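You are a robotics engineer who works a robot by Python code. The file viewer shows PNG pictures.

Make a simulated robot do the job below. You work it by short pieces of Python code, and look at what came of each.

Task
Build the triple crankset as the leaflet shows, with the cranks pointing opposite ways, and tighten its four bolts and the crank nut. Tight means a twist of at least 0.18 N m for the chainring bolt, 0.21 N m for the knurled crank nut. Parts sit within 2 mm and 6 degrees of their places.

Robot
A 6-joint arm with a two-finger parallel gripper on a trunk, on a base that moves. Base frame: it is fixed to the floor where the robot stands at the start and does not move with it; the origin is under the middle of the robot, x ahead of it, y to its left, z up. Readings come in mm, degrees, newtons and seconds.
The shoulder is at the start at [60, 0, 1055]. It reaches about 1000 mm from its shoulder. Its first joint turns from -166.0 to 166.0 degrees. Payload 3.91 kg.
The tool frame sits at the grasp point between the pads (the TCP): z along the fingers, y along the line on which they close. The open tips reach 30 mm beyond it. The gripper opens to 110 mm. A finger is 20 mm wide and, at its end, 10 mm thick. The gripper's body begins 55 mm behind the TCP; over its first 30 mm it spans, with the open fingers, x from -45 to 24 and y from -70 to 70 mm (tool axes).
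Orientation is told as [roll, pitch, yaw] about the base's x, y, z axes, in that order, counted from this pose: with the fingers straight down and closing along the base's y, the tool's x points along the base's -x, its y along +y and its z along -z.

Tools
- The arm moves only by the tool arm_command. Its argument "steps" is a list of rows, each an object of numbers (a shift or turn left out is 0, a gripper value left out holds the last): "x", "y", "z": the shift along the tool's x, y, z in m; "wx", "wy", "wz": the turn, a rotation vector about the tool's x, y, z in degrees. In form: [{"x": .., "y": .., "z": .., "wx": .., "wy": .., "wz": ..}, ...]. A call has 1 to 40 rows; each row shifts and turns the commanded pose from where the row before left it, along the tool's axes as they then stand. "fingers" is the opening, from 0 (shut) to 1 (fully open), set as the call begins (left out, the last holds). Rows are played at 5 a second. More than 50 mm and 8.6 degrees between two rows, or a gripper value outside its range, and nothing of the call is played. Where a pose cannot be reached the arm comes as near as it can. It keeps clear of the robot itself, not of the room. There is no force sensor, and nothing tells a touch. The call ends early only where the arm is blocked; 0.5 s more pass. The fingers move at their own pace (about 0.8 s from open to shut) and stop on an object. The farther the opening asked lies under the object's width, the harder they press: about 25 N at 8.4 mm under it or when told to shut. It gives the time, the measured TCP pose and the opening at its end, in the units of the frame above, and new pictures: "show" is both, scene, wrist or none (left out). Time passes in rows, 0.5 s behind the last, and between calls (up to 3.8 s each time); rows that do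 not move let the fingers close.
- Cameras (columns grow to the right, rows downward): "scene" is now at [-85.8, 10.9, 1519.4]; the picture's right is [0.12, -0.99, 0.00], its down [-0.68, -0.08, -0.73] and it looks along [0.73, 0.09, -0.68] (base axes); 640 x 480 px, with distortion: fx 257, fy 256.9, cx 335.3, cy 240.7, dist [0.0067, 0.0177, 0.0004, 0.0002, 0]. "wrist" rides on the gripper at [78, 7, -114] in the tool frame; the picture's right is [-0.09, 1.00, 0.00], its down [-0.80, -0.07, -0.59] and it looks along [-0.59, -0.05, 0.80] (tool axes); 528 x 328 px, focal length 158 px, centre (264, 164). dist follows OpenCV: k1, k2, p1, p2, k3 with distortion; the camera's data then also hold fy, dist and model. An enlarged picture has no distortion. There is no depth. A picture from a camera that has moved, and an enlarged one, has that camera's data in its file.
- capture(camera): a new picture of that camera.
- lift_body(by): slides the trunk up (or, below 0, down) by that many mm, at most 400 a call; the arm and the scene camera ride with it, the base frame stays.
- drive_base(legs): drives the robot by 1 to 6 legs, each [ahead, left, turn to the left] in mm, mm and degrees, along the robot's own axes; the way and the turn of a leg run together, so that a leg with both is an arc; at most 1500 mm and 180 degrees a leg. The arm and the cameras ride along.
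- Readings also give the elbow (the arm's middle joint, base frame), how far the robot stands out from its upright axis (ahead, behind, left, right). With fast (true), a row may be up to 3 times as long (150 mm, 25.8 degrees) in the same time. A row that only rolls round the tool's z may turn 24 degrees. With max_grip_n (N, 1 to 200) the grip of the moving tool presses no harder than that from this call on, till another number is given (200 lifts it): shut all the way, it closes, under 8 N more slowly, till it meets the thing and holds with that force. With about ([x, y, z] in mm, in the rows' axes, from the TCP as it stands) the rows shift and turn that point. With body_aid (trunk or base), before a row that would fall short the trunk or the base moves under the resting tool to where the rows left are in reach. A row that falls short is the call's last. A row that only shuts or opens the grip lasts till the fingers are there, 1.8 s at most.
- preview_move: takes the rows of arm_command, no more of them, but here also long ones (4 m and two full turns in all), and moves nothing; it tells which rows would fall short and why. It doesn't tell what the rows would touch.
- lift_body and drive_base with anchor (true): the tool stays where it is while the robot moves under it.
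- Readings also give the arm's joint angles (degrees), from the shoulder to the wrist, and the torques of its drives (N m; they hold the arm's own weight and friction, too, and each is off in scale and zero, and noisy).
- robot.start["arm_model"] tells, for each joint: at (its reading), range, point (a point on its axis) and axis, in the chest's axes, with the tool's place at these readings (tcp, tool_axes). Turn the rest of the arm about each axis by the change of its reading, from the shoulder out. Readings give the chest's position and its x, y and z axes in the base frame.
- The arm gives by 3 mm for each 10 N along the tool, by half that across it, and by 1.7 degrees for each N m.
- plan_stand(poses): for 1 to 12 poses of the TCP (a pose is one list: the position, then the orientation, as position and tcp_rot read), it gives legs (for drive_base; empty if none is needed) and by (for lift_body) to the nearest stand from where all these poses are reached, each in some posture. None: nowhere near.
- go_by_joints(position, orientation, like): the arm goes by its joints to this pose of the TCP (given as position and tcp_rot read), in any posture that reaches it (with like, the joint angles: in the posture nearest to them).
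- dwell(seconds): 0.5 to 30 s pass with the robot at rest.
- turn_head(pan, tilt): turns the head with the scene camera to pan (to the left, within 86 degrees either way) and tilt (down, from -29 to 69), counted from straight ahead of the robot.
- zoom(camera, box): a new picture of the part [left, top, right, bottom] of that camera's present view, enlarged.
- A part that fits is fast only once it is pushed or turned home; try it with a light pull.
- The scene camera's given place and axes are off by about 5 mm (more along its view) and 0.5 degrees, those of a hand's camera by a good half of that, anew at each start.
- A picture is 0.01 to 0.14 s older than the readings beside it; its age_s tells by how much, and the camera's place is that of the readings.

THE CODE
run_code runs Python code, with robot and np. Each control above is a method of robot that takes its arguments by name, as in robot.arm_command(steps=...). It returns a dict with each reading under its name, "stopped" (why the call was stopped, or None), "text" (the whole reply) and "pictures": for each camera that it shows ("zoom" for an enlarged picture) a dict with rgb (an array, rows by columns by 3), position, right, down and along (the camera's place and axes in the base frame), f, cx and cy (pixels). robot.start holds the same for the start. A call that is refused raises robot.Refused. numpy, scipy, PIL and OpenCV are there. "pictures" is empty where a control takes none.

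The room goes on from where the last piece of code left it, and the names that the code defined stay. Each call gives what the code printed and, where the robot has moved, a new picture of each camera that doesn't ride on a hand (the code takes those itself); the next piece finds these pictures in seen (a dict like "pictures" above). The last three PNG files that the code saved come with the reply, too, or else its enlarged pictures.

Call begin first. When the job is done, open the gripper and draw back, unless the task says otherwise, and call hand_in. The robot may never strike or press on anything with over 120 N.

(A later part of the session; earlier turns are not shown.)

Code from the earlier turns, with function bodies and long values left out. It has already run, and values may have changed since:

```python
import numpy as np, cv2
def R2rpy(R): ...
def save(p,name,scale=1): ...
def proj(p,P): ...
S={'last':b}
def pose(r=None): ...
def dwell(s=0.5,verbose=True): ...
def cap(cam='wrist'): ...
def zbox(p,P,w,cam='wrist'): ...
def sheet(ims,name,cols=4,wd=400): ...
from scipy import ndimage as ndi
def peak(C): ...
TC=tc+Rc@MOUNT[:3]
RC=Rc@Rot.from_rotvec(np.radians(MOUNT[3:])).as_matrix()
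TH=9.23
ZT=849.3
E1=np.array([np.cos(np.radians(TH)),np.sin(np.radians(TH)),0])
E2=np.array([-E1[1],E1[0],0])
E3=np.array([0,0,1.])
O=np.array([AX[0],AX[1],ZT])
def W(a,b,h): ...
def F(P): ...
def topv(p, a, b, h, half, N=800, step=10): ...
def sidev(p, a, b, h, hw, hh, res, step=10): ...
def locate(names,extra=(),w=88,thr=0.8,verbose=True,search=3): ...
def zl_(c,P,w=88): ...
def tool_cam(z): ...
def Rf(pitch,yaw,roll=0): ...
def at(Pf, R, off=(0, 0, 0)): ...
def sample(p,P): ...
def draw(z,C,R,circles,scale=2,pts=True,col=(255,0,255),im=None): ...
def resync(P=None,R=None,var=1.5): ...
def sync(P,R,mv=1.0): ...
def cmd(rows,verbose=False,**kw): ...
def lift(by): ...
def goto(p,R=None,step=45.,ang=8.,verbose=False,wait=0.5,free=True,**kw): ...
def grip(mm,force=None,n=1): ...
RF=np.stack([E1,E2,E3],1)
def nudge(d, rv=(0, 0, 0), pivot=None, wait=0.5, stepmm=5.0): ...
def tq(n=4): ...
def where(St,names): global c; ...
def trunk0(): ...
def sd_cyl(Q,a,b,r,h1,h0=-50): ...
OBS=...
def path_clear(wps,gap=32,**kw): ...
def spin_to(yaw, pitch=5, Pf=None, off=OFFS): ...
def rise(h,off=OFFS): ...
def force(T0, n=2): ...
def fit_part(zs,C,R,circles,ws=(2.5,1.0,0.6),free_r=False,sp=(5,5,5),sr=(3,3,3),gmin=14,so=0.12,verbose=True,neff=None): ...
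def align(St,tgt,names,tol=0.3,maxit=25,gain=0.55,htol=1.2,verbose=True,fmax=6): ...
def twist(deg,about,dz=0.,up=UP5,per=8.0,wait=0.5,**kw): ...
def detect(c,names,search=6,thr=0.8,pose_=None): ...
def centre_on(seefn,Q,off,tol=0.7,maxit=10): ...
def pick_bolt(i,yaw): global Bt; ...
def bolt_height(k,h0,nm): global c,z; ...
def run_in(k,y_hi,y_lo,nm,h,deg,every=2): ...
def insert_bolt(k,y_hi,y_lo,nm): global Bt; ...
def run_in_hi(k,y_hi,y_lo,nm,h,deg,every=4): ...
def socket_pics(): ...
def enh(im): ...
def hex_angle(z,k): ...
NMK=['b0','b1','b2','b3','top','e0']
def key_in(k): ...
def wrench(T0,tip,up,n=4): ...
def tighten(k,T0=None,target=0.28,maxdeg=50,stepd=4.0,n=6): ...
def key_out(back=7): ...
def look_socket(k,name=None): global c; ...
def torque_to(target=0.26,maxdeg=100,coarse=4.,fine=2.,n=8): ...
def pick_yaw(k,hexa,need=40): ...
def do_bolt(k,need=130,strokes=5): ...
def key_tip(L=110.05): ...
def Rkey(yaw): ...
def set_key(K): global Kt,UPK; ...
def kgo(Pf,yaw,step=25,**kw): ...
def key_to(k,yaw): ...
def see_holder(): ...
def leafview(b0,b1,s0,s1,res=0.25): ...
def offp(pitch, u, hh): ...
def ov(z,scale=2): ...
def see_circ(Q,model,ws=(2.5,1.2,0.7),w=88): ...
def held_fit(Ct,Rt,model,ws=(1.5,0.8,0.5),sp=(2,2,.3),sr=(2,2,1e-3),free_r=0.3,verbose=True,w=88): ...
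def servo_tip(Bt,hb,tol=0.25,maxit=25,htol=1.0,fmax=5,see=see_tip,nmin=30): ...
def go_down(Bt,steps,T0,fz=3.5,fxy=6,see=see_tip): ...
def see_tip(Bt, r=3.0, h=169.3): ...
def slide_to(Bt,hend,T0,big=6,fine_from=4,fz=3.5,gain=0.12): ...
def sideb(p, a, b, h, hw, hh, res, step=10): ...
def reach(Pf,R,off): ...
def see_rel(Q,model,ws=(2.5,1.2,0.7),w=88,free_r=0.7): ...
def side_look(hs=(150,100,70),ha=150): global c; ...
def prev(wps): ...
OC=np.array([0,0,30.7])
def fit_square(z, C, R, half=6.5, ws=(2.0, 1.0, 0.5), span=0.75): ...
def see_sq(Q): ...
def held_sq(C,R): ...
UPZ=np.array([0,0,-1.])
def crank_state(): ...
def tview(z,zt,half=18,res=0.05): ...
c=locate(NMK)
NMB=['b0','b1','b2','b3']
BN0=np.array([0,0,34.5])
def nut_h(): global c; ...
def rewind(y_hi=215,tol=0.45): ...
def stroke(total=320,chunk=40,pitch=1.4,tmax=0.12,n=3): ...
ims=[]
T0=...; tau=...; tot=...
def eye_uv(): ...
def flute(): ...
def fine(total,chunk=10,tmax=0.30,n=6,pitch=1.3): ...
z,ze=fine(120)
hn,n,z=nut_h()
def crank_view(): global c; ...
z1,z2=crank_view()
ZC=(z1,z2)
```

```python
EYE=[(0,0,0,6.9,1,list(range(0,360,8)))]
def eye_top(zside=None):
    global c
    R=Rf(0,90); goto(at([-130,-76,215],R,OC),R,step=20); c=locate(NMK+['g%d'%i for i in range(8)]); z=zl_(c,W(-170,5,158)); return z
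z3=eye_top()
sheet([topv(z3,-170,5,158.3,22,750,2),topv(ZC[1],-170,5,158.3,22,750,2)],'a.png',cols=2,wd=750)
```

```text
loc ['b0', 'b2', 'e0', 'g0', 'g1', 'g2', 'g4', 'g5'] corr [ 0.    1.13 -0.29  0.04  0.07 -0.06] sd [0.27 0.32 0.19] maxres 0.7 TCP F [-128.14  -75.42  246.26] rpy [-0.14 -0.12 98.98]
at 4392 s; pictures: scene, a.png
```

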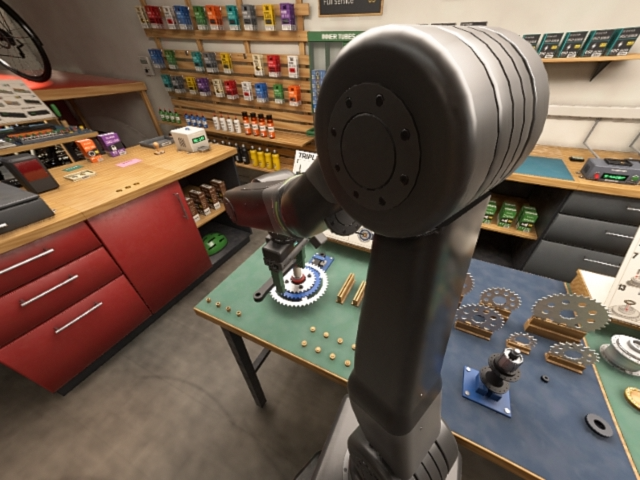

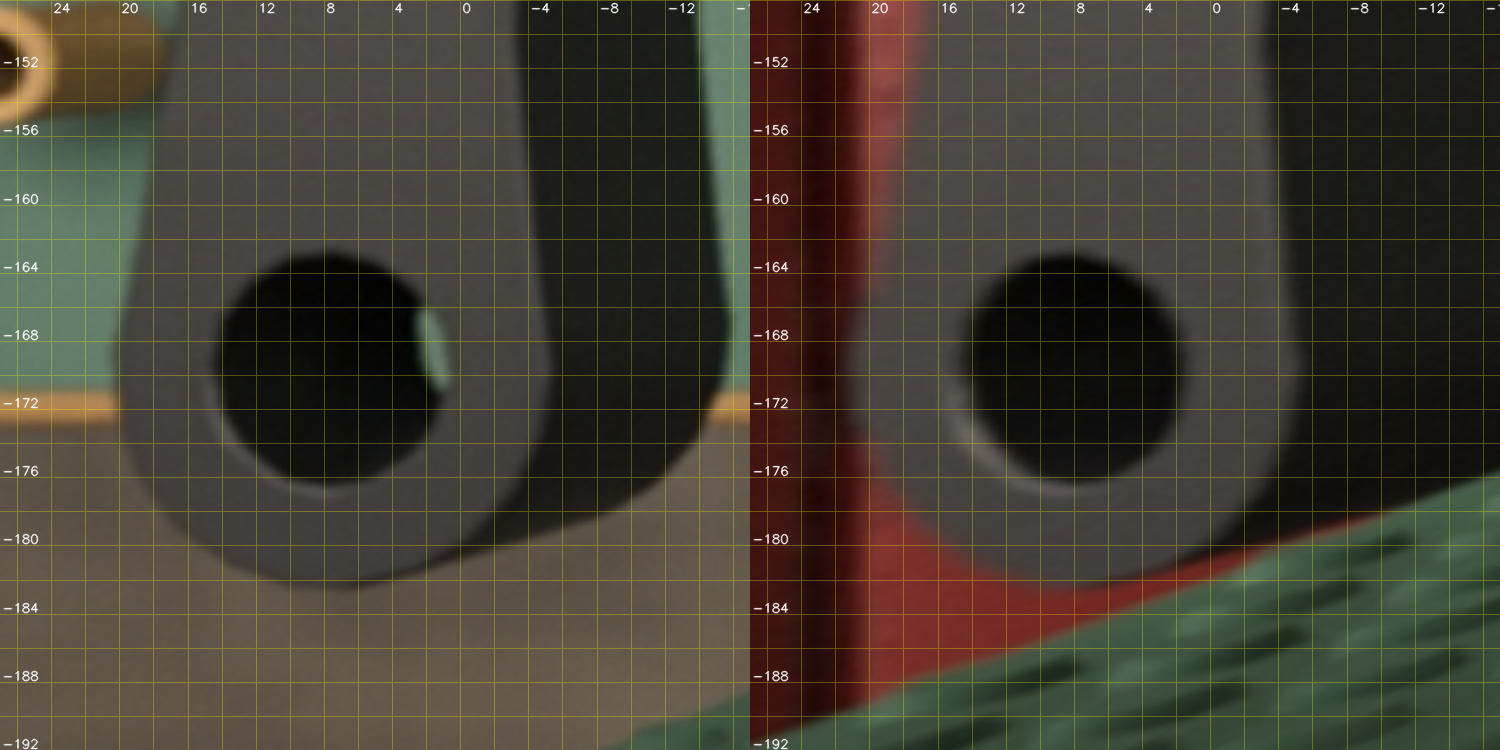

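```python
print(grip(38,200)); rise(225,OC); spin_to(215,pitch=0,Pf=[0,0,215],off=BN0)
S['hn']=158.3; S['bias']=np.zeros(3)
R=Rf(0,215); goto(at([0,0,185],R,BN0),R,step=10); align(BN0,[0,0,180],NMB,tol=0.8); nudge([0,0,-21.5],stepmm=5)
align(BN0,[0,0,158.0],NMB,tol=0.35,htol=0.7)
def roll(deg,**kw):
    r=cmd([{'wz':float(deg)}],**kw); return r['joint torques'][6],r['joint angles'][6]
base=np.array([roll(3) for i in range(14)]); print('free',base[:,0],base[:,0].mean(),base[:,0].std())
back=np.array([roll(-6) for i in range(7)]); print('back',back[:,0],back[:,0].mean())
roll(2); print(where(BN0,NMB))
print(grip(0,200)); rec=[]
for i in range(20):
    t,q=roll(3); ph,am,z=flute(); rec.append((t-base[:,0].mean(),q,S['last']['finger_gap'],ph)); 
print(np.array(rec))
print('decay',[round(cmd([{'x':0.0}])['joint torques'][6]-base[:,0].mean(),2) for i in range(8)])
save(tview(z,34.5),'a.png')
```

```text
37.8
aligned [-0.16  0.69  0.99] 4 ['b1', 'b2', 'b3']
aligned [0.26 0.17 0.09] 9 ['b1', 'b2', 'b3']
free [-0.1   0.   -0.1  -0.07 -0.02  0.   -0.02  0.   -0.02 -0.02 -0.03 -0.04 -0.01 -0.01] -0.03142857142857143 0.03313546715640915
back [-0.03  0.   -0.07 -0.04 -0.07  0.01 -0.07] -0.038571428571428576
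[ -0.2   -0.05 157.91]
26.8
[[   0.26 -154.2    27.     -4.4 ]
 [   0.14 -151.6    27.     -6.9 ]
 [   0.19 -148.1    27.2    10.  ]
 [   0.16 -145.4    27.2     7.7 ]
 [   0.26 -142.2    27.2     4.1 ]
 [   0.21 -139.1    27.2     1.5 ]
 [   0.26 -136.2    27.2    -1.  ]
 [   0.21 -132.8    27.2    -4.2 ]
 [   0.16 -130.5    27.3    -6.7 ]
 [   0.2  -127.2    27.3    10.  ]
 [   0.11 -124.5    27.3     7.6 ]
 [   0.08 -120.8    27.1     4.  ]
 [   0.14 -118.4    27.1     1.6 ]
 [   0.2  -115.2    27.1    -1.3 ]
 [   0.25 -112.4    26.9    -3.9 ]
 [   0.28 -109.2    27.1    -6.9 ]
 [   0.28 -106.5    27.1    -9.6 ]
 [   0.22 -103.2    27.1     7.4 ]
 [   0.08 -100.2    27.1     4.4 ]
 [   0.16  -97.     27.1     1.5 ]]
decay [np.float64(0.13), np.float64(0.09), np.float64(0.07), np.float64(0.07), np.float64(0.06), np.float64(0.08), np.float64(0.0), np.float64(0.04)]
at 4441 s; pictures: scene, a.png
```

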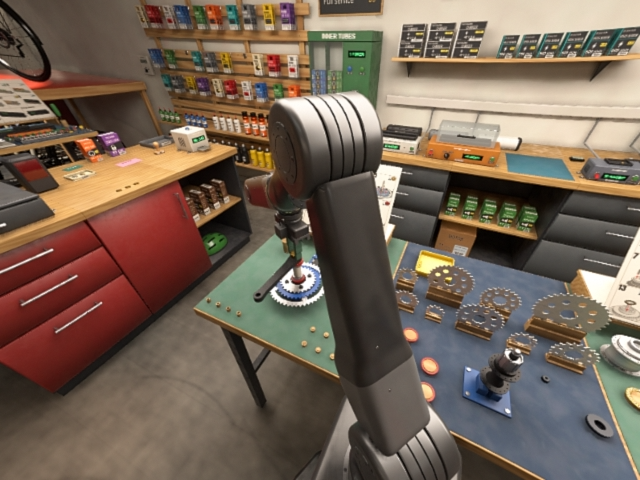

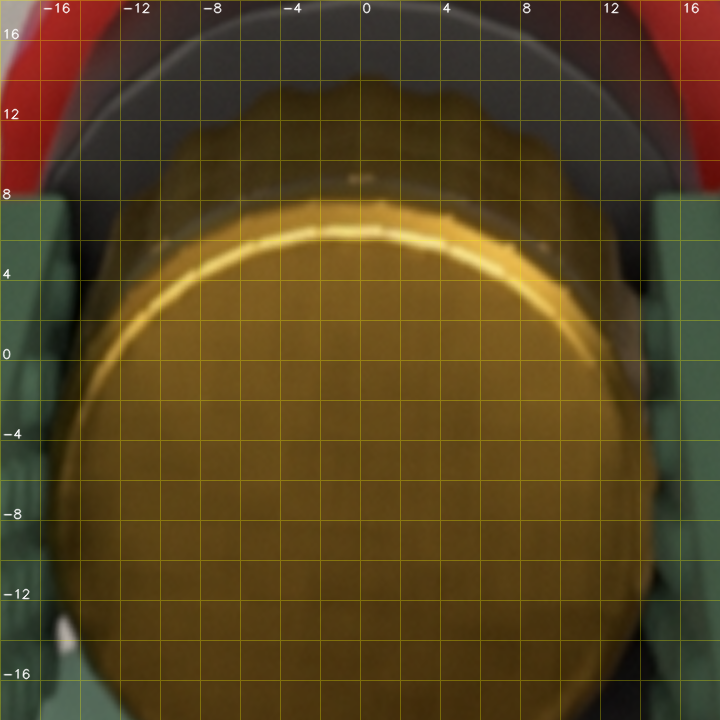

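```python
TB=base[:,0].mean()
def to_q7(q,per=20):
    d=q-S['last']['joint angles'][6]; n=int(max(1,np.ceil(abs(d)/per))); cmd([{'wz':float(d/n)}]*n); dwell(0.5,False)
def nut_angle():
    # ridge phase in the fixture frame (deg, mod 20), from the landmarks' camera pose; counts up when the nut turns clockwise
    global c
    c=locate(NMB,verbose=False); z=zl_(c,W(0,0,165)); o=F(c['pose'][0]); a0=np.arctan2(o[1],o[0])
    a=a0+np.radians(np.arange(-45,45.1,1.)); r=np.arange(12,16.0,0.05)
    P=O+np.stack([np.cos(a)[:,None]*r,np.sin(a)[:,None]*r,158.6+0*a[:,None]*r],-1)@RF.T; v=sample(z,P)[0]; g=v[...,0]-v[...,2]
    d=-ndi.gaussian_filter1d(g,3,axis=1,order=1); rr=r[np.argmax(d,1)]
    A=np.stack([np.cos(a),np.sin(a),1+0*a],1); co=np.linalg.lstsq(A[:,:2],rr-13.8,rcond=None)[0]; rr=rr-np.polyval(np.polyfit(a-a0,rr,2),a-a0)
    out={}
    for N in (16,17,18,20): out[N]=abs((rr*np.exp(1j*N*(a-a0))).mean())
    s=(rr*np.exp(1j*18*a)).mean(); ang=np.degrees(np.angle(s))/18
    lat=co@np.array([-np.sin(a0),np.cos(a0)]); ang-=np.degrees(lat/14)*0.9
    return round(float(-ang%20),1),{k:round(float(v),2) for k,v in out.items()},z
grip(37,200); print(nut_angle()[:2])
for k in range(4):
    to_q7(-157); align(BN0,[0,0,158.0],NMB,tol=0.45,htol=0.8,verbose=False); print('nut angle',nut_angle()[:2])
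    grip(0,200); rec=[roll(4)[0]-TB for i in range(15)]; print(np.round(rec,2)); grip(37,200)
to_q7(-157); a,o_,z=nut_angle(); print('nut angle',a,o_, 'height',nut_h()[:2])
save(topv(z,0,0,158.6,22,750,2),'a.png')
```

```text
(7.4, {16: 0.11, 17: 0.15, 18: 0.16, 20: 0.09})
nut angle (7.5, {16: 0.11, 17: 0.15, 18: 0.16, 20: 0.1})
[0.25 0.25 0.17 0.23 0.27 0.22 0.21 0.17 0.22 0.24 0.19 0.31 0.25 0.17 0.17]
nut angle (9.9, {16: 0.13, 17: 0.16, 18: 0.16, 20: 0.08})
[0.16 0.27 0.22 0.19 0.2  0.17 0.26 0.21 0.2  0.2  0.2  0.25 0.22 0.27 0.2 ]
nut angle (12.5, {16: 0.11, 17: 0.15, 18: 0.16, 20: 0.1})
[0.23 0.28 0.2  0.23 0.24 0.26 0.26 0.15 0.1  0.18 0.17 0.17 0.19 0.26 0.19]
nut angle (15.1, {16: 0.11, 17: 0.15, 18: 0.16, 20: 0.1})
[0.21 0.27 0.25 0.23 0.26 0.21 0.27 0.19 0.19 0.23 0.19 0.19 0.2  0.18 0.23]
nut angle 17.3 {16: 0.11, 17: 0.15, 18: 0.16, 20: 0.1} height (np.float64(159.2400701427734), 50)
at 4496 s; pictures: scene, a.png
```

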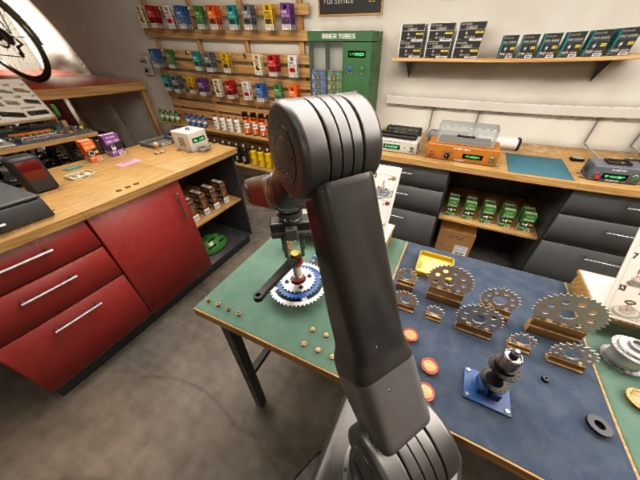

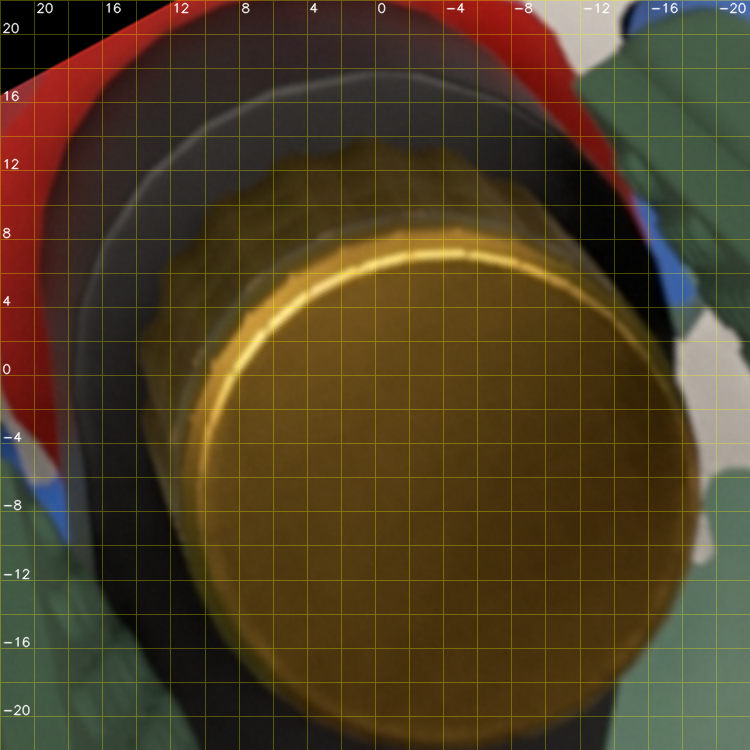

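```python
A0=nut_angle()[0]; print(A0)
nudge([0,0,25],stepmm=8); rise(215,OC)
spin_to(0,pitch=0,Pf=[-140,6.3,200],off=OC); print(grip(30,200))
R0=Rf(0,-2); goto(at([-140,6.3,175],R0,OC),R0,step=10)
def shank():
    # centre line of the crank's top face: b at a=-125..-150, in the tool frame and by landmarks
    global c
    c=locate(NMB+['e0']+['g%d'%i for i in range(8)],verbose=False); z=zl_(c,W(-170,4,158.5))
    C,_=fit_part([z],W(*S.get('eye2',[-169.8,7.7]),158.5),RF,[(0,0,0,6.7,1,list(range(0,360,8)))],ws=(2.5,1.2,0.6),sp=(4,4,1e-3),sr=(1e-3,)*3,gmin=5,verbose=False,free_r=0.3)
    S['eye2']=F(C)[:2]; return F(C),S['fit']['n'],F(c['P']+c['R']@OC),list(c['obs']),z,C
r=shank(); print(r[:4])
save(draw(r[4],r[5],RF,[(0,0,0,6.7)]),'a.png')
```

```text
17.4
29.9
(array([-169.36,    7.5 ,  158.5 ]), 39, array([-140.2 ,    7.5 ,  175.87]), ['b0', 'b1', 'b3', 'g0', 'g1', 'g2', 'g3', 'g4', 'g5', 'g6', 'g7'])
at 4509 s; pictures: scene, a.png
```

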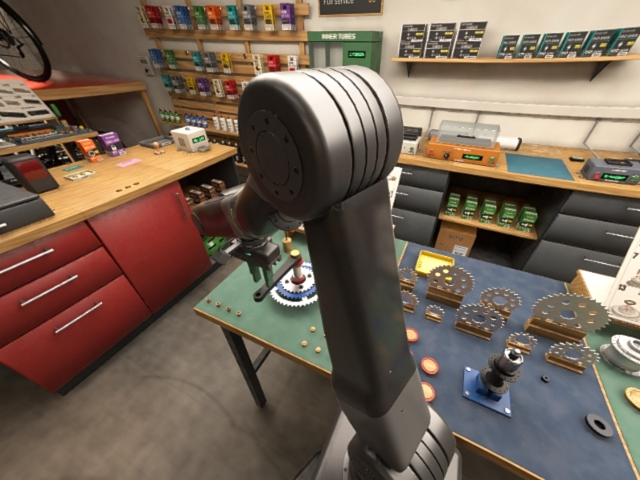

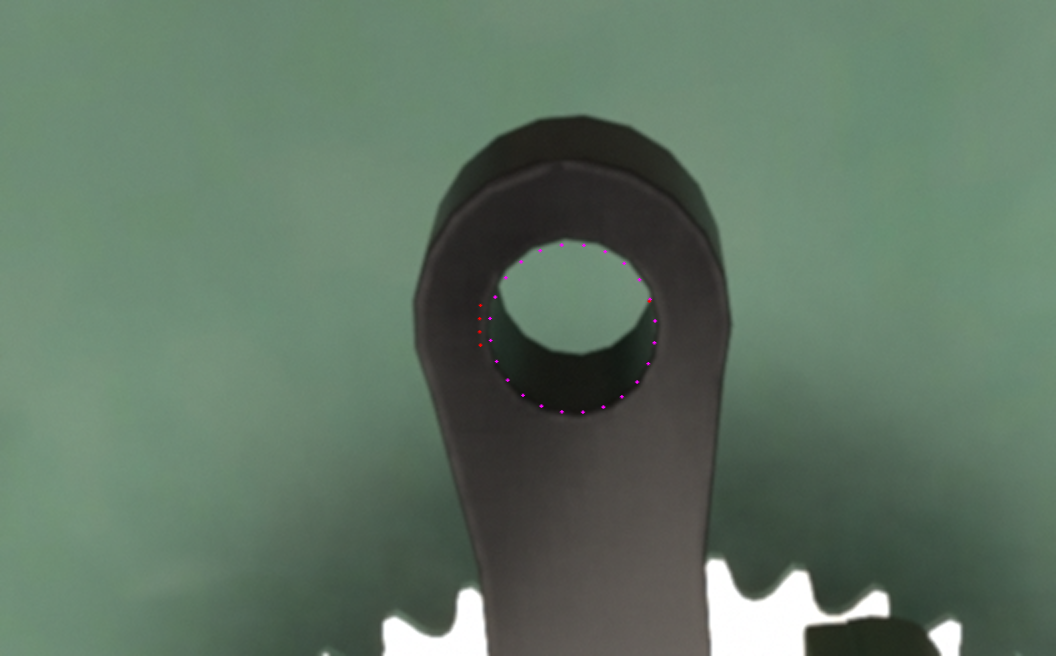

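```python
nudge([0,-1,0]); T0=tq(3); lift(-15); dwell(0.5,False); print(force(T0)); lift(-14.5); dwell(0.5,False); print(force(T0))
r=shank(); print(r[:3]); T0=tq(6)
for i in range(18):
    nudge([0,-1.0,0],wait=0); f1=force(T0,1); f=force(T0,3); r=shank()
    print(i,'f first',f1,'avg',f,'eye',r[0][:2],r[1],'hand',r[2])
    if r[0][1]<0.3 or np.linalg.norm(f)>6: break
save(draw(r[4],r[5],RF,[(0,0,0,6.7)]),'a.png')
```

```text
[ 0.16  0.31 -0.27]
[ 0.09 -0.09 -0.14]
(array([-169.58,    7.53,  158.5 ]), 41, array([-140.89,    5.58,  146.48]))
0 f first [-0.1   0.14  0.37] avg [-0.08  0.1   0.14] eye [-169.58    7.54] 40 hand [-140.89    5.59  146.49]
1 f first [ 0.44  0.14 -0.22] avg [-0.01 -0.15  0.27] eye [-169.8     7.58] 42 hand [-141.33    4.26  146.64]
2 f first [ 0.31  0.37 -0.48] avg [ 0.02  0.07 -0.19] eye [-169.78    7.6 ] 43 hand [-141.81    3.95  146.22]
3 f first [-0.1  -0.23  0.38] avg [-0.07 -0.2   0.47] eye [-169.42    7.49] 38 hand [-141.13    1.79  146.78]
4 f first [ 0.36 -0.    0.  ] avg [ 0.06 -0.07 -0.02] eye [-169.45    7.39] 42 hand [-141.64    1.5   146.34]
5 f first [-1.06  0.46  0.7 ] avg [-0.39 -0.03  0.3 ] eye [-169.62    5.77] 41 hand [-140.72    0.21  145.23]
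6 f first [-1.13  0.76  0.79] avg [-0.57  0.37  0.34] eye [-169.88    4.75] 40 hand [-140.12   -0.63  144.77]
7 f first [-0.09  1.65 -0.52] avg [-0.23  0.47 -0.04] eye [-169.86    2.53] 41 hand [-140.12   -2.33  145.37]
8 f first [0.2  0.15 0.13] avg [ 0.04  0.18 -0.03] eye [-169.78    2.21] 39 hand [-140.54   -2.61  144.82]
9 f first [-0.52  1.21 -0.34] avg [-0.32  0.46  0.31] eye [-169.92    0.41] 40 hand [-141.21   -3.97  145.57]
10 f first [-0.84  1.14  0.28] avg [-0.62  0.64  0.2 ] eye [-169.84   -1.21] 43 hand [-141.15   -5.26  145.78]
at 4528 s; pictures: scene, a.png
```

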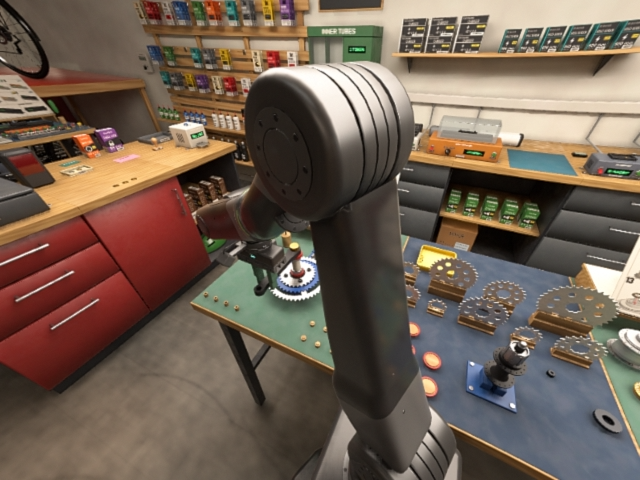

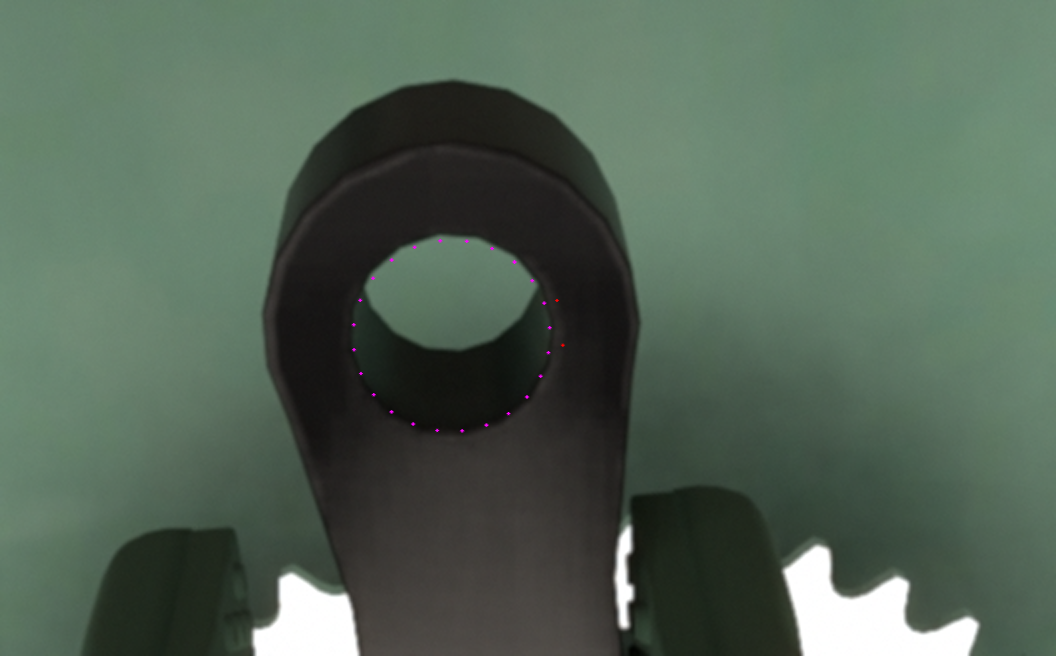

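```python
nudge([0,4,0]); r=shank(); print(r[:3])
lift(30); trunk0(); dwell(0.5,False); sync(*pose()); r=shank(); print(r[:3]); rise(215,OC); print(grip(37,200))
def to_nut(h=158.0,y=215):
    spin_to(y,pitch=0,Pf=[0,0,215],off=BN0)
    R=Rf(0,y); goto(at([0,0,182],R,BN0),R,step=10); align(BN0,[0,0,180],NMB,tol=0.8,verbose=False); nudge([0,0,h-179.5],stepmm=5)
    align(BN0,[0,0,h],NMB,tol=0.35,htol=0.7)
to_nut()
a,o_,z=nut_angle(); print('nut angle',a,'before',A0,o_)
save(topv(z,0,0,158.6,22,750,2),'a.png')
```

```text
(array([-169.78,   -1.23,  158.5 ]), 41, array([-141.18,   -0.34,  145.84]))
(array([-170.06,   -1.2 ,  158.5 ]), 40, array([-141.43,    0.37,  174.9 ]))
36.7
aligned [0.24 0.01 0.48] 11 ['b1', 'b2', 'b3']
nut angle 14.7 before 17.4 {16: 0.12, 17: 0.15, 18: 0.16, 20: 0.09}
at 4558 s; pictures: scene, a.png
```

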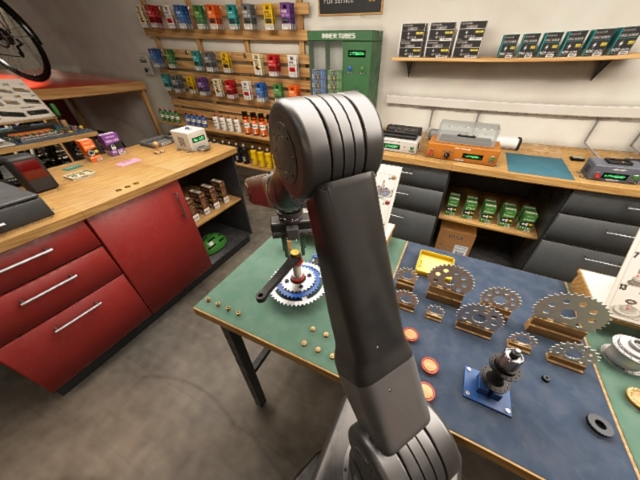

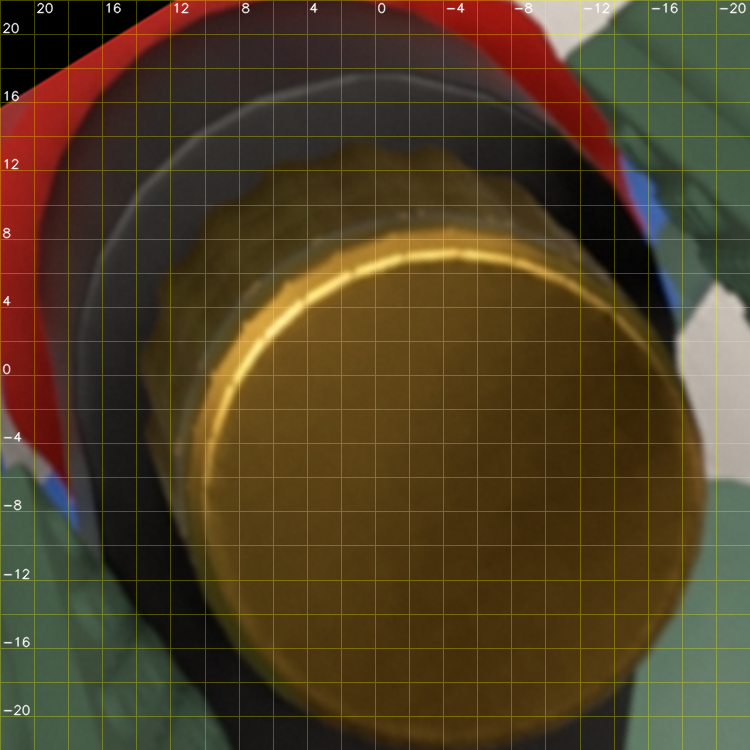

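```python
def eye_now():
    z=zl_(c,W(-170,3,158.5))
    C,_=fit_part([z],W(*S.get('eye2',[-169.8,7.7]),158.5),RF,[(0,0,0,6.7,1,list(range(0,360,8)))],ws=(3,1.5,0.7),sp=(4,4,1e-3),sr=(1e-3,)*3,gmin=5,verbose=False,free_r=0.3)
    return F(C)[:2],S['fit']['n']
NA=[a]; 
def run_stroke(rows,per):
    to_q7(-157); align(BN0,[0,0,158.0],NMB,tol=0.5,htol=0.8,verbose=False); grip(0,200); t0=S['last']['clock']; ts=[]
    for i in range(0,rows,10):
        r=cmd([{'wz':float(per)}]*min(10,rows-i)); ts.append(r['joint torques'][6]-TB); assert not S['bad']
    dt=S['last']['clock']-t0; grip(37,200); to_q7(-157); a=nut_angle()[0]; d=(a-NA[-1]+4)%20-4; NA.append(NA[-1]+d)
    print('stroke %d x %.0f: %.1f s, nut +%.1f (total %.1f)'%(rows,per,dt,d,NA[-1]-NA[0]),'twist',np.round(ts,2))
run_stroke(30,3); run_stroke(30,8); run_stroke(14,22); run_stroke(40,3); run_stroke(40,1.5)
zs=zbox(cap('scene'),W(-70,0,150),110,cam='scene'); save(zs,'a.png',1.3)
```

```text
stroke 30 x 3: 6.9 s, nut +5.4 (total 5.4) twist [0.25 0.19 0.18]
stroke 30 x 8: 7.1 s, nut +2.7 (total 8.1) twist [0.22 0.13 0.24]
stroke 14 x 22: 3.8 s, nut +8.7 (total 16.8) twist [0.17 0.16]
stroke 40 x 3: 9.4 s, nut +2.8 (total 19.6) twist [0.2  0.12 0.22 0.24]
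stroke 40 x 2: 9.3 s, nut +2.6 (total 22.2) twist [0.22 0.32 0.12 0.18]
at 4636 s; pictures: scene, a.png
```

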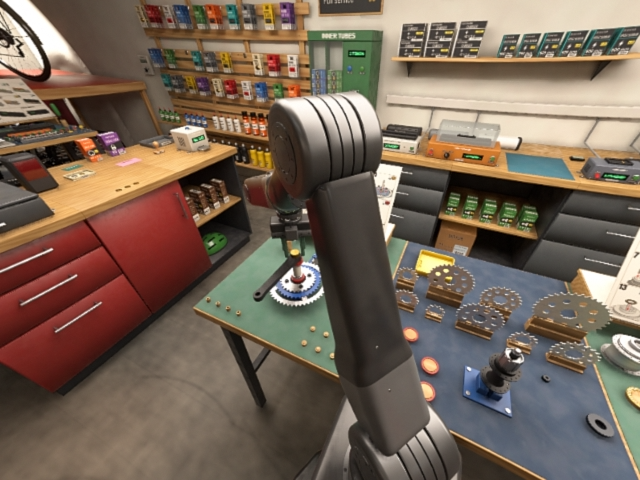

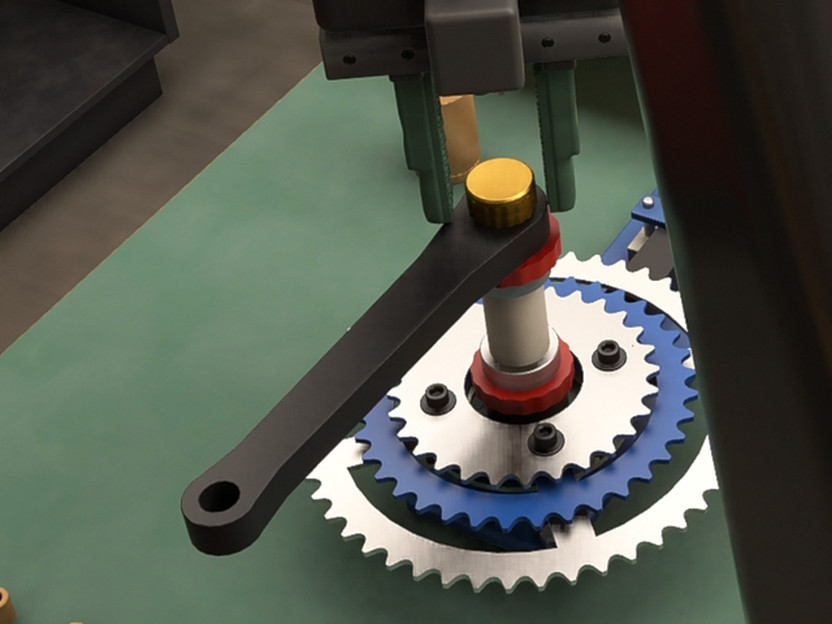

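```python
for k in range(6):
    run_stroke(14,22)
    if NA[-1]-NA[-2]<2.0: break
print(nut_h()[:2])
zs=zbox(cap('scene'),W(-70,0,150),110,cam='scene'); save(zs,'a.png',1.3)
```

```text
stroke 14 x 22: 3.7 s, nut +4.2 (total 26.4) twist [0.24 0.22]
stroke 14 x 22: 3.7 s, nut +2.7 (total 29.1) twist [0.26 0.24]
stroke 14 x 22: 3.7 s, nut +1.2 (total 30.3) twist [0.21 0.13]
(np.float64(159.37386392191598), 53)
at 4678 s; pictures: scene, a.png
```

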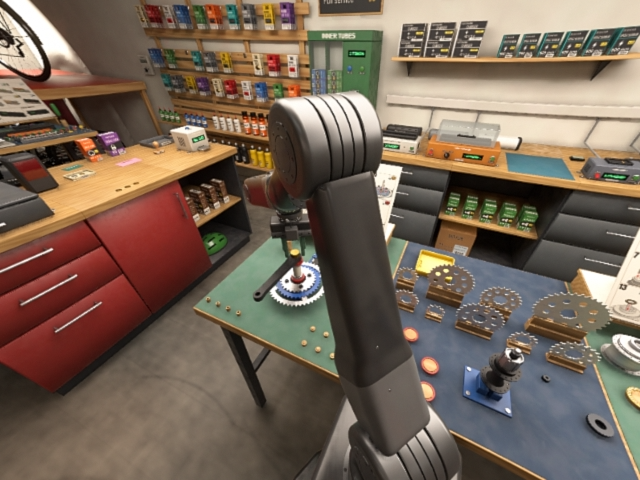

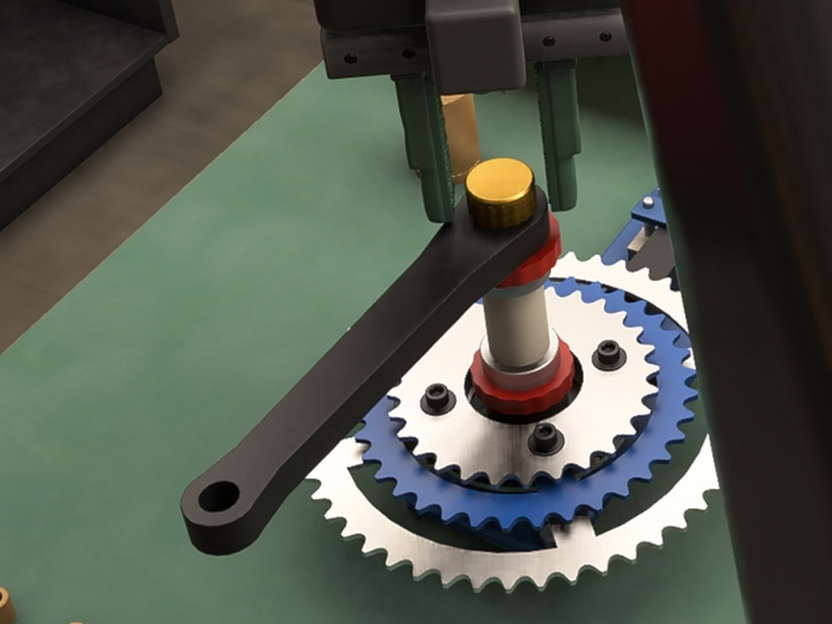

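```python
A0=nut_angle()[0]; print('nut',A0)
def to_shank(b):
    nudge([0,0,25],stepmm=8); rise(215,OC)
    spin_to(0,pitch=0,Pf=[-140,b,200],off=OC); grip(30,200)
    goto(at([-140,b,175],R0,OC),R0,step=10)
S['eye2']=np.array([-169.8,7.7]); R0=Rf(0,0); to_shank(5.5); r=shank(); print(r[:3])
assert abs(r[2][1]-r[0][1]*0.82)<2.5 and r[1]>30
T0=tq(3); lift(-15); dwell(0.5,False); print(force(T0)); lift(-14.5); dwell(0.5,False); print(force(T0))
r=shank(); print(r[:3]); T0=tq(6)
for i in range(24):
    nudge([0,-1.0,0],wait=0); f1=force(T0,1); f=force(T0,3); r=shank()
    print(i,'f first',f1,'avg',f,'eye',r[0][:2],r[1],'hand',r[2])
    if r[0][1]<-4.6 or np.linalg.norm(f)>5: break
nudge([0,4,0]); r=shank(); print(r[:3])
save(draw(r[4],r[5],RF,[(0,0,0,6.7)]),'a.png')
```

```text
nut 5.1
(array([-169.81,    7.78,  158.5 ]), 43, array([-140.79,   23.21,  176.47]))
Traceback (most recent call last):
  File "code198", line 8, in <module>
    assert abs(r[2][1]-r[0][1]*0.82)<2.5 and r[1]>30
           ^^^^^^^^^^^^^^^^^^^^^^^^^^^^^^^^^^^^^^^^^
AssertionError
at 4691 s; pictures: scene, 13992_zoom.png, 13993_zoom.png, 13994_zoom.png
```

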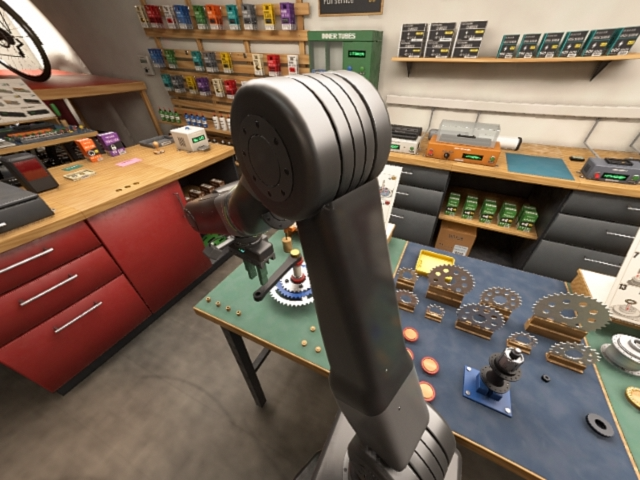

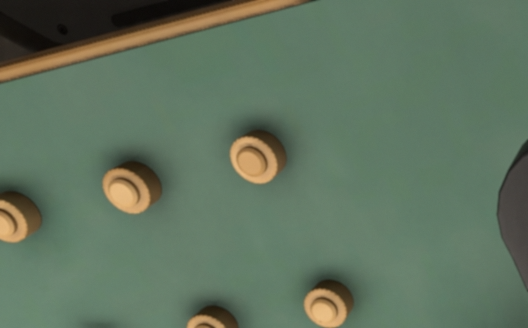

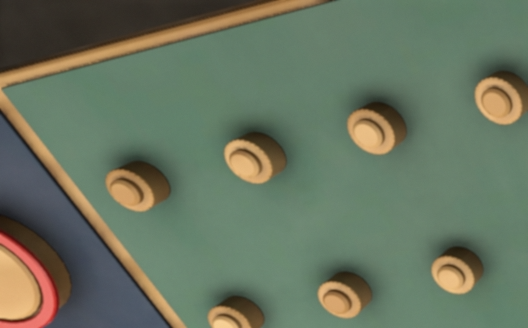

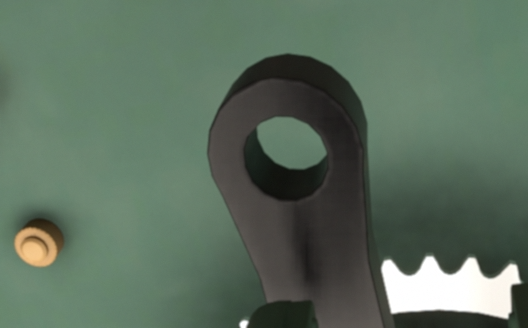

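```python
print(R2rpy(S['cmd'][1]),R2rpy(pose()[1]),F(S['cmd'][0]),F(pose()[0]))
resync(); goto(at([-140,5.5,178],R0,OC),R0,step=6); sync(*pose(),mv=1.0); goto(at([-140,5.5,175],R0,OC),R0,step=6)
print(R2rpy(S['cmd'][1]),R2rpy(pose()[1]),F(S['cmd'][0]),F(pose()[0]))
r=shank(); print(r[:3])
assert abs(r[2][1]-r[0][1]*0.82)<2.5 and r[1]>30
T0=tq(3); lift(-15); dwell(0.5,False); print(force(T0)); lift(-14.5); dwell(0.5,False); print(force(T0))
r=shank(); print(r[:3]); T0=tq(6)
for i in range(24):
    nudge([0,-1.0,0],wait=0); f1=force(T0,1); f=force(T0,3); r=shank()
    print(i,'f first',f1,'avg',f,'eye',r[0][:2],r[1],'hand',r[2])
    if r[0][1]<-4.6 or np.linalg.norm(f)>5: break
nudge([0,4,0]); r=shank(); print(r[:3])
save(draw(r[4],r[5],RF,[(0,0,0,6.7)]),'a.png')
```

```text
[-0.03 -0.    0.58] [-0.1  0.   1.7] [-140.21   11.93  206.04] [-140.62   24.36  206.7 ]
[-0.03 -0.03 -0.02] [-0.2 -0.2 -0.1] [-140.42    5.42  205.59] [-142.76    4.95  205.  ]
(array([-169.82,    7.93,  158.5 ]), 40, array([-142.82,    4.5 ,  173.61]))
[-0.06  0.12  0.04]
[ 0.13  0.19 -0.32]
(array([-169.73,    7.81,  158.5 ]), 41, array([-142.1 ,    4.34,  144.4 ]))
0 f first [ 0.22 -0.03 -0.45] avg [-0.02  0.02 -0.22] eye [-169.74    7.81] 40 hand [-142.6     4.04  143.96]
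1 f first [-0.42  0.52 -0.06] avg [-0.22  0.23 -0.32] eye [-169.87    7.34] 45 hand [-142.66    2.8   144.41]
2 f first [-0.41  1.97 -0.41] avg [-0.34  1.92 -0.69] eye [-170.19    6.47] 43 hand [-142.97    1.89  144.57]
3 f first [-0.79  2.74  0.31] avg [-0.61  2.25  0.49] eye [-169.87    5.25] 42 hand [-142.76    0.92  144.19]
4 f first [-0.46  2.46  1.04] avg [-0.38  1.93  1.28] eye [-170.12    3.74] 39 hand [-142.98   -0.2   143.84]
5 f first [ 0.8   2.55 -0.36] avg [ 0.7   1.92 -0.4 ] eye [-170.05    1.83] 43 hand [-143.67   -1.68  143.98]
6 f first [0.85 0.55 1.82] avg [0.4  0.42 1.31] eye [-170.1     1.38] 39 hand [-144.18   -1.99  143.53]
7 f first [-0.89  2.15 -0.38] avg [-0.75  2.15 -0.66] eye [-170.17    0.37] 43 hand [-144.69   -2.86  144.02]
8 f first [ 0.32  1.21 -0.36] avg [0.2  0.87 0.03] eye [-170.19   -0.19] 40 hand [-145.04   -3.19  144.4 ]
9 f first [0.63 0.55 0.1 ] avg [0.14 0.5  0.  ] eye [-170.02   -0.71] 40 hand [-145.71   -3.49  145.26]
10 f first [-0.42  2.12  1.76] avg [-0.44  1.65  2.16] eye [-169.94   -2.67] 40 hand [-145.75   -5.18  144.9 ]
11 f first [-0.07  2.36 -0.47] avg [-0.28  1.69 -0.45] eye [-170.03   -4.08] 42 hand [-145.85   -6.32  144.76]
12 f first [-0.46  0.54  0.41] avg [-0.5   0.36  0.77] eye [-170.02   -4.35] 39 hand [-145.85   -6.43  144.97]
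13 f first [-0.49  2.43  1.87] avg [-0.33  1.7   2.04] eye [-169.96   -6.11] 39 hand [-145.79   -7.98  144.16]
(array([-169.9 ,   -6.23,  158.5 ]), 43, array([-144.73,   -4.79,  144.33]))
at 4715 s; pictures: scene, a.png
```

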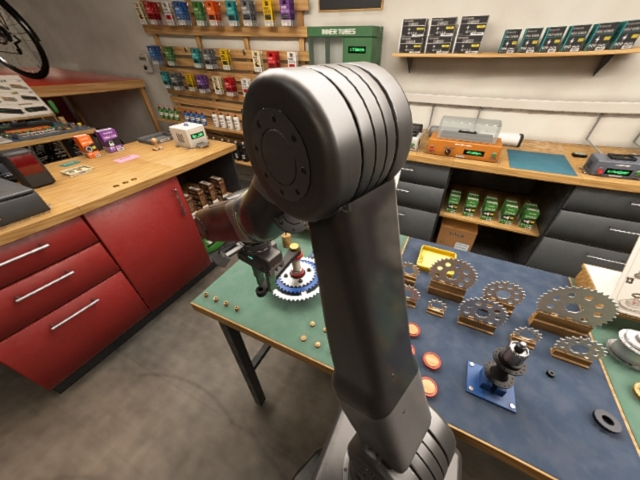

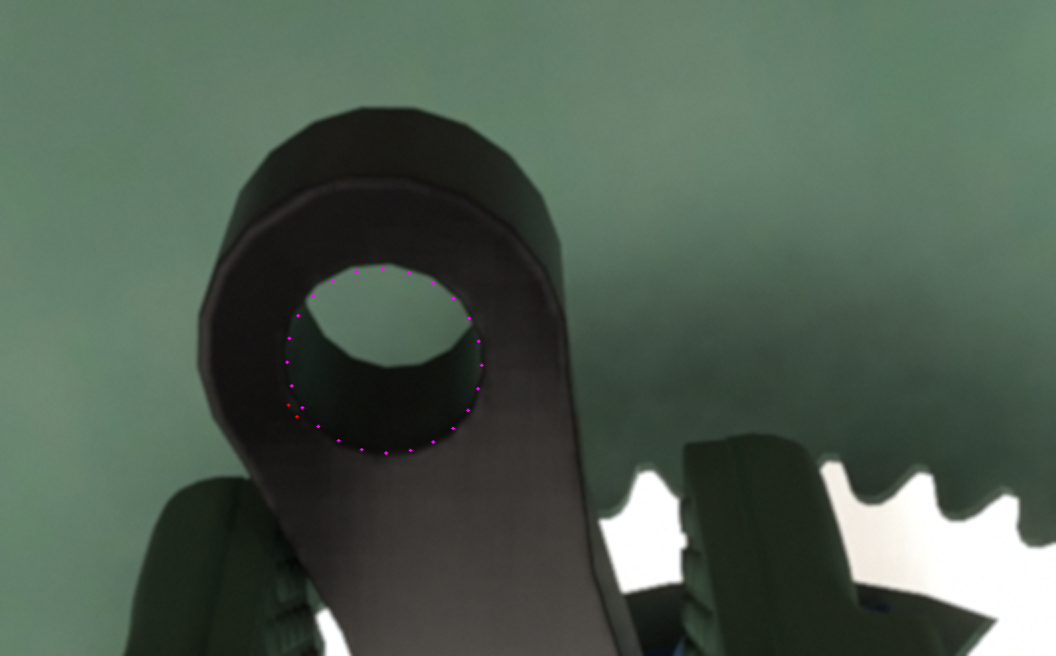

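```python
print(R0)
R0=np.diag([-1.,1,-1]); resync()
r=shank(); print(r[:3],R2rpy(c['R']),S['last']['tcp_rot'],R2rpy(pose()[1]))
print(force(T0,3))
print(grip(36,200)); lift(30); trunk0(); dwell(0.5,False); sync(*pose()); r=shank(); print(r[:3])
# other globals that might have been overwritten
print(TH,ZT,O,RF,E1,E2,E3,TC,RC)
save(draw(r[4],r[5],RF,[(0,0,0,6.7)]),'a.png')
```

```text
[[-0.96 -0.28  0.  ]
 [-0.28  0.96  0.  ]
 [ 0.    0.   -1.  ]]
(array([-169.9 ,   -6.24,  158.5 ]), 44, array([-144.73,   -4.8 ,  144.32])) [-0.25 -0.09 -0.08] [-0.2, -0.2, -0.1] [-0.2 -0.2 -0.1]
[-0.2  -0.11  0.54]
36.1
(array([-170.01,   -6.43,  158.5 ]), 44, array([-145.13,   -4.4 ,  175.16]))
9.23 849.3 [516.41 302.71 849.3 ] [[ 0.99 -0.16  0.  ]
 [ 0.16  0.99  0.  ]
 [ 0.    0.    1.  ]] [0.99 0.16 0.  ] [-0.16  0.99  0.  ] [0. 0. 1.] [  76.42    5.75 -107.44] [[-0.08 -0.8  -0.59]
 [ 1.   -0.07 -0.05]
 [-0.   -0.59  0.8 ]]
at 4719 s; pictures: scene, a.png
```

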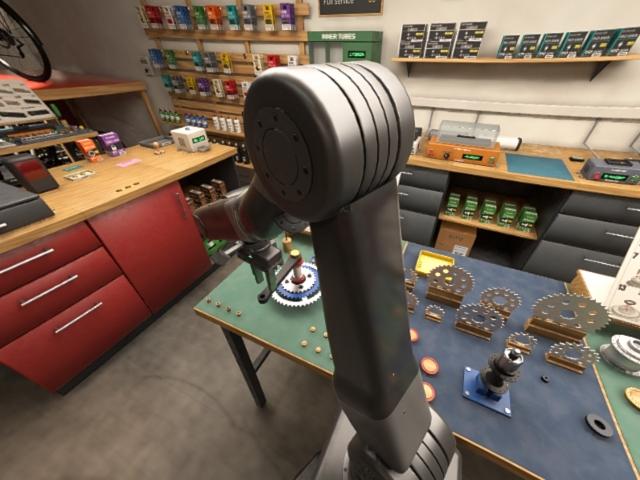

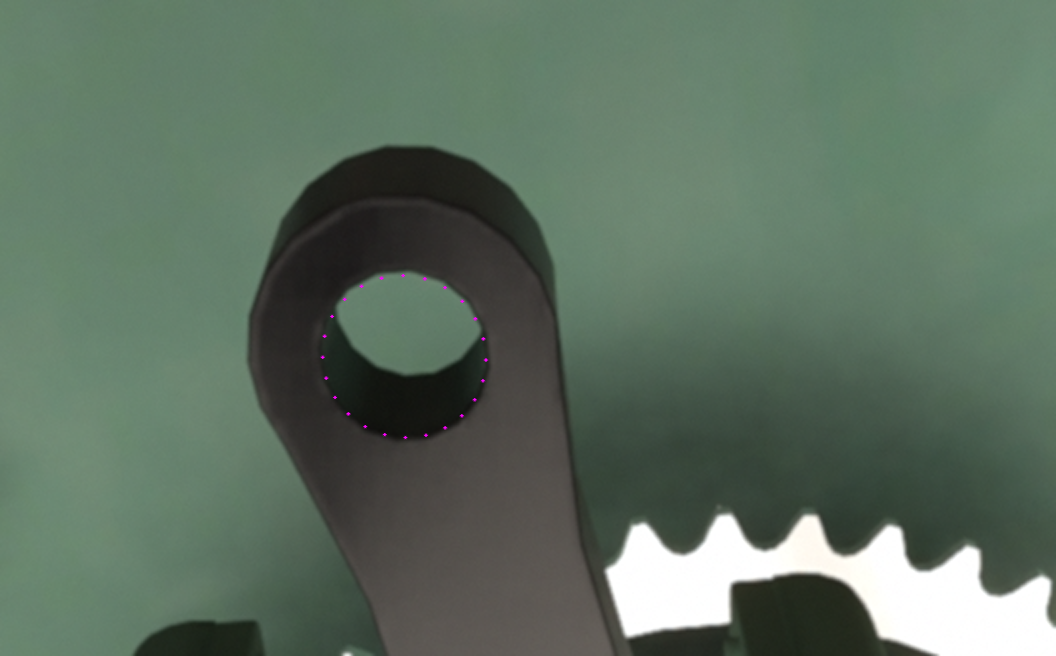

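```python
rise(215,OC); to_nut()
A1=nut_angle()[0]; print('nut',A1,'before the push',A0)
sc=cap('scene'); u,v=proj(sc,W(-170,0,155))[0]; BOX=[float(u-26),float(v-20),float(u+26),float(v+19)]
def eyepic(): return robot.zoom(camera='scene',box=BOX)['pictures']['zoom']
E0=eyepic(); uv0=proj(E0,W(-170,-6.3,158.5))[0]; J=proj(E0,W(-170,-5.3,158.5))[0]-uv0
g0=E0['rgb'].astype(np.float32).mean(-1); i0,j0=int(uv0[1]),int(uv0[0]); TP=g0[i0-70:i0+110,j0-110:j0+45]
def eye_b():
    g=eyepic()['rgb'].astype(np.float32).mean(-1); m=cv2.matchTemplate(g,TP,cv2.TM_CCOEFF_NORMED); i,j,s=peak(m)
    d=np.array([j-(j0-110),i-(i0-70)]); return -6.3+d@J/(J@J),d,s
print(J,eye_b())
base=np.array([roll(0.5)[0] for i in range(12)]); TB=base.mean(); print('free',TB)
print(grip(0,200),eye_b()); rec=[]
for i in range(30):
    t,q=roll(1.5); b,d,s=eye_b(); rec.append((t-TB,q,b)); print('%.2f q%.1f b%.1f'%rec[-1],end=' | ')
    if b>-0.9: break
print(); print(grip(37,200),eye_b()); print('nut',nut_angle()[0])
save(eyepic(),'a.png')
```

```text
aligned [ 0.01 -0.21 -0.04] 2 ['b1', 'b2', 'b3']
nut 1.3 before the push 5.1
[-3.88 -1.56] (np.float64(-6.300007021029924), array([-0.,  0.]), 0.9996219277381897)
free -0.04416666666666667
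26.8 (np.float64(-6.392860418618327), array([ 0.49, -0.18]), 0.9971035718917847)
0.22 q-151.9 b-5.8 | 0.22 q-150.1 b-5.3 | 0.23 q-148.8 b-4.8 | 0.23 q-147.2 b-4.6 | 0.24 q-146.1 b-4.3 | 0.29 q-144.3 b-3.3 | 0.24 q-142.7 b-2.6 | 0.27 q-141.5 b-1.6 | 0.28 q-140.0 b-0.9 | 
36.8 (np.float64(-0.9902749474350143), array([-20.4 ,  -8.75]), 0.9935805797576904)
nut 3.9
at 4748 s; pictures: scene, a.png
```

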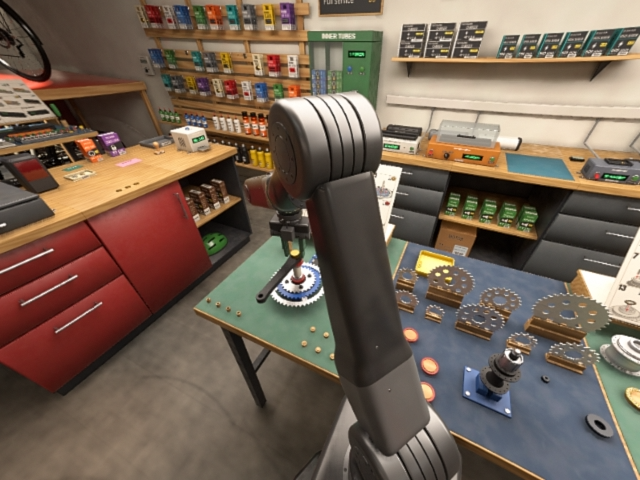

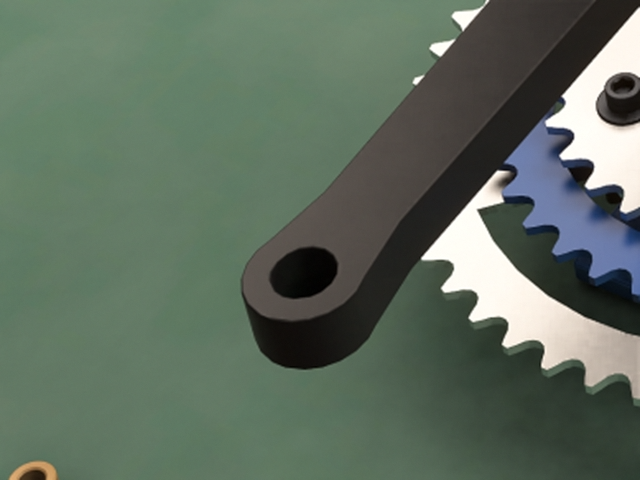

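```python
a1=[nut_angle()[0] for i in range(2)]
for i in range(4): dwell(30,False)
a2=[nut_angle()[0] for i in range(2)]; print(a1,a2,eye_b()[0])
nudge([0,0,25],stepmm=8); rise(225,OC)
z1,z2=crank_view(); z3=eye_top()
sheet([z1['rgb'],sidev(z1,0,-14,155,24,20,0.06,2),topv(z3,-170,0,158.3,22,750,2),topv(z2,-170,0,158.3,22,750,2)],'a.png',cols=2,wd=750)
```

```text
[3.8, 3.9] [3.8, 3.9] -0.9228090326080034
(54.3, 'fingers', 'crank')
loc ['b0', 'b1', 'b2', 'b3', 'e0'] corr [-0.25  0.11 -0.38 -0.03  0.14 -0.07] sd [0.35 0.27 0.29] maxres 1.7 TCP F [ -9.24 -93.62 197.64] rpy [  0.25 -25.05  99.05]
[ -14.88 -208.34  262.64]
loc ['b0', 'b1', 'b2', 'e0'] corr [-0.01  0.93  0.43  0.02  0.11 -0.03] sd [0.24 0.35 0.36] maxres 1.1 TCP F [-119.77  -93.34  197.62] rpy [  0.21 -24.99  99.04]
[-125.5  -207.98  262.74]
loc ['b0', 'b2', 'e0', 'g0', 'g1', 'g2', 'g4', 'g5'] corr [ 0.53  0.65  0.1   0.01  0.04 -0.12] sd [0.26 0.3  0.18] maxres 0.7 TCP F [-129.77  -73.9   247.22] rpy [ 0.03 -0.11 99.09]
at 4883 s; pictures: scene, a.png
```

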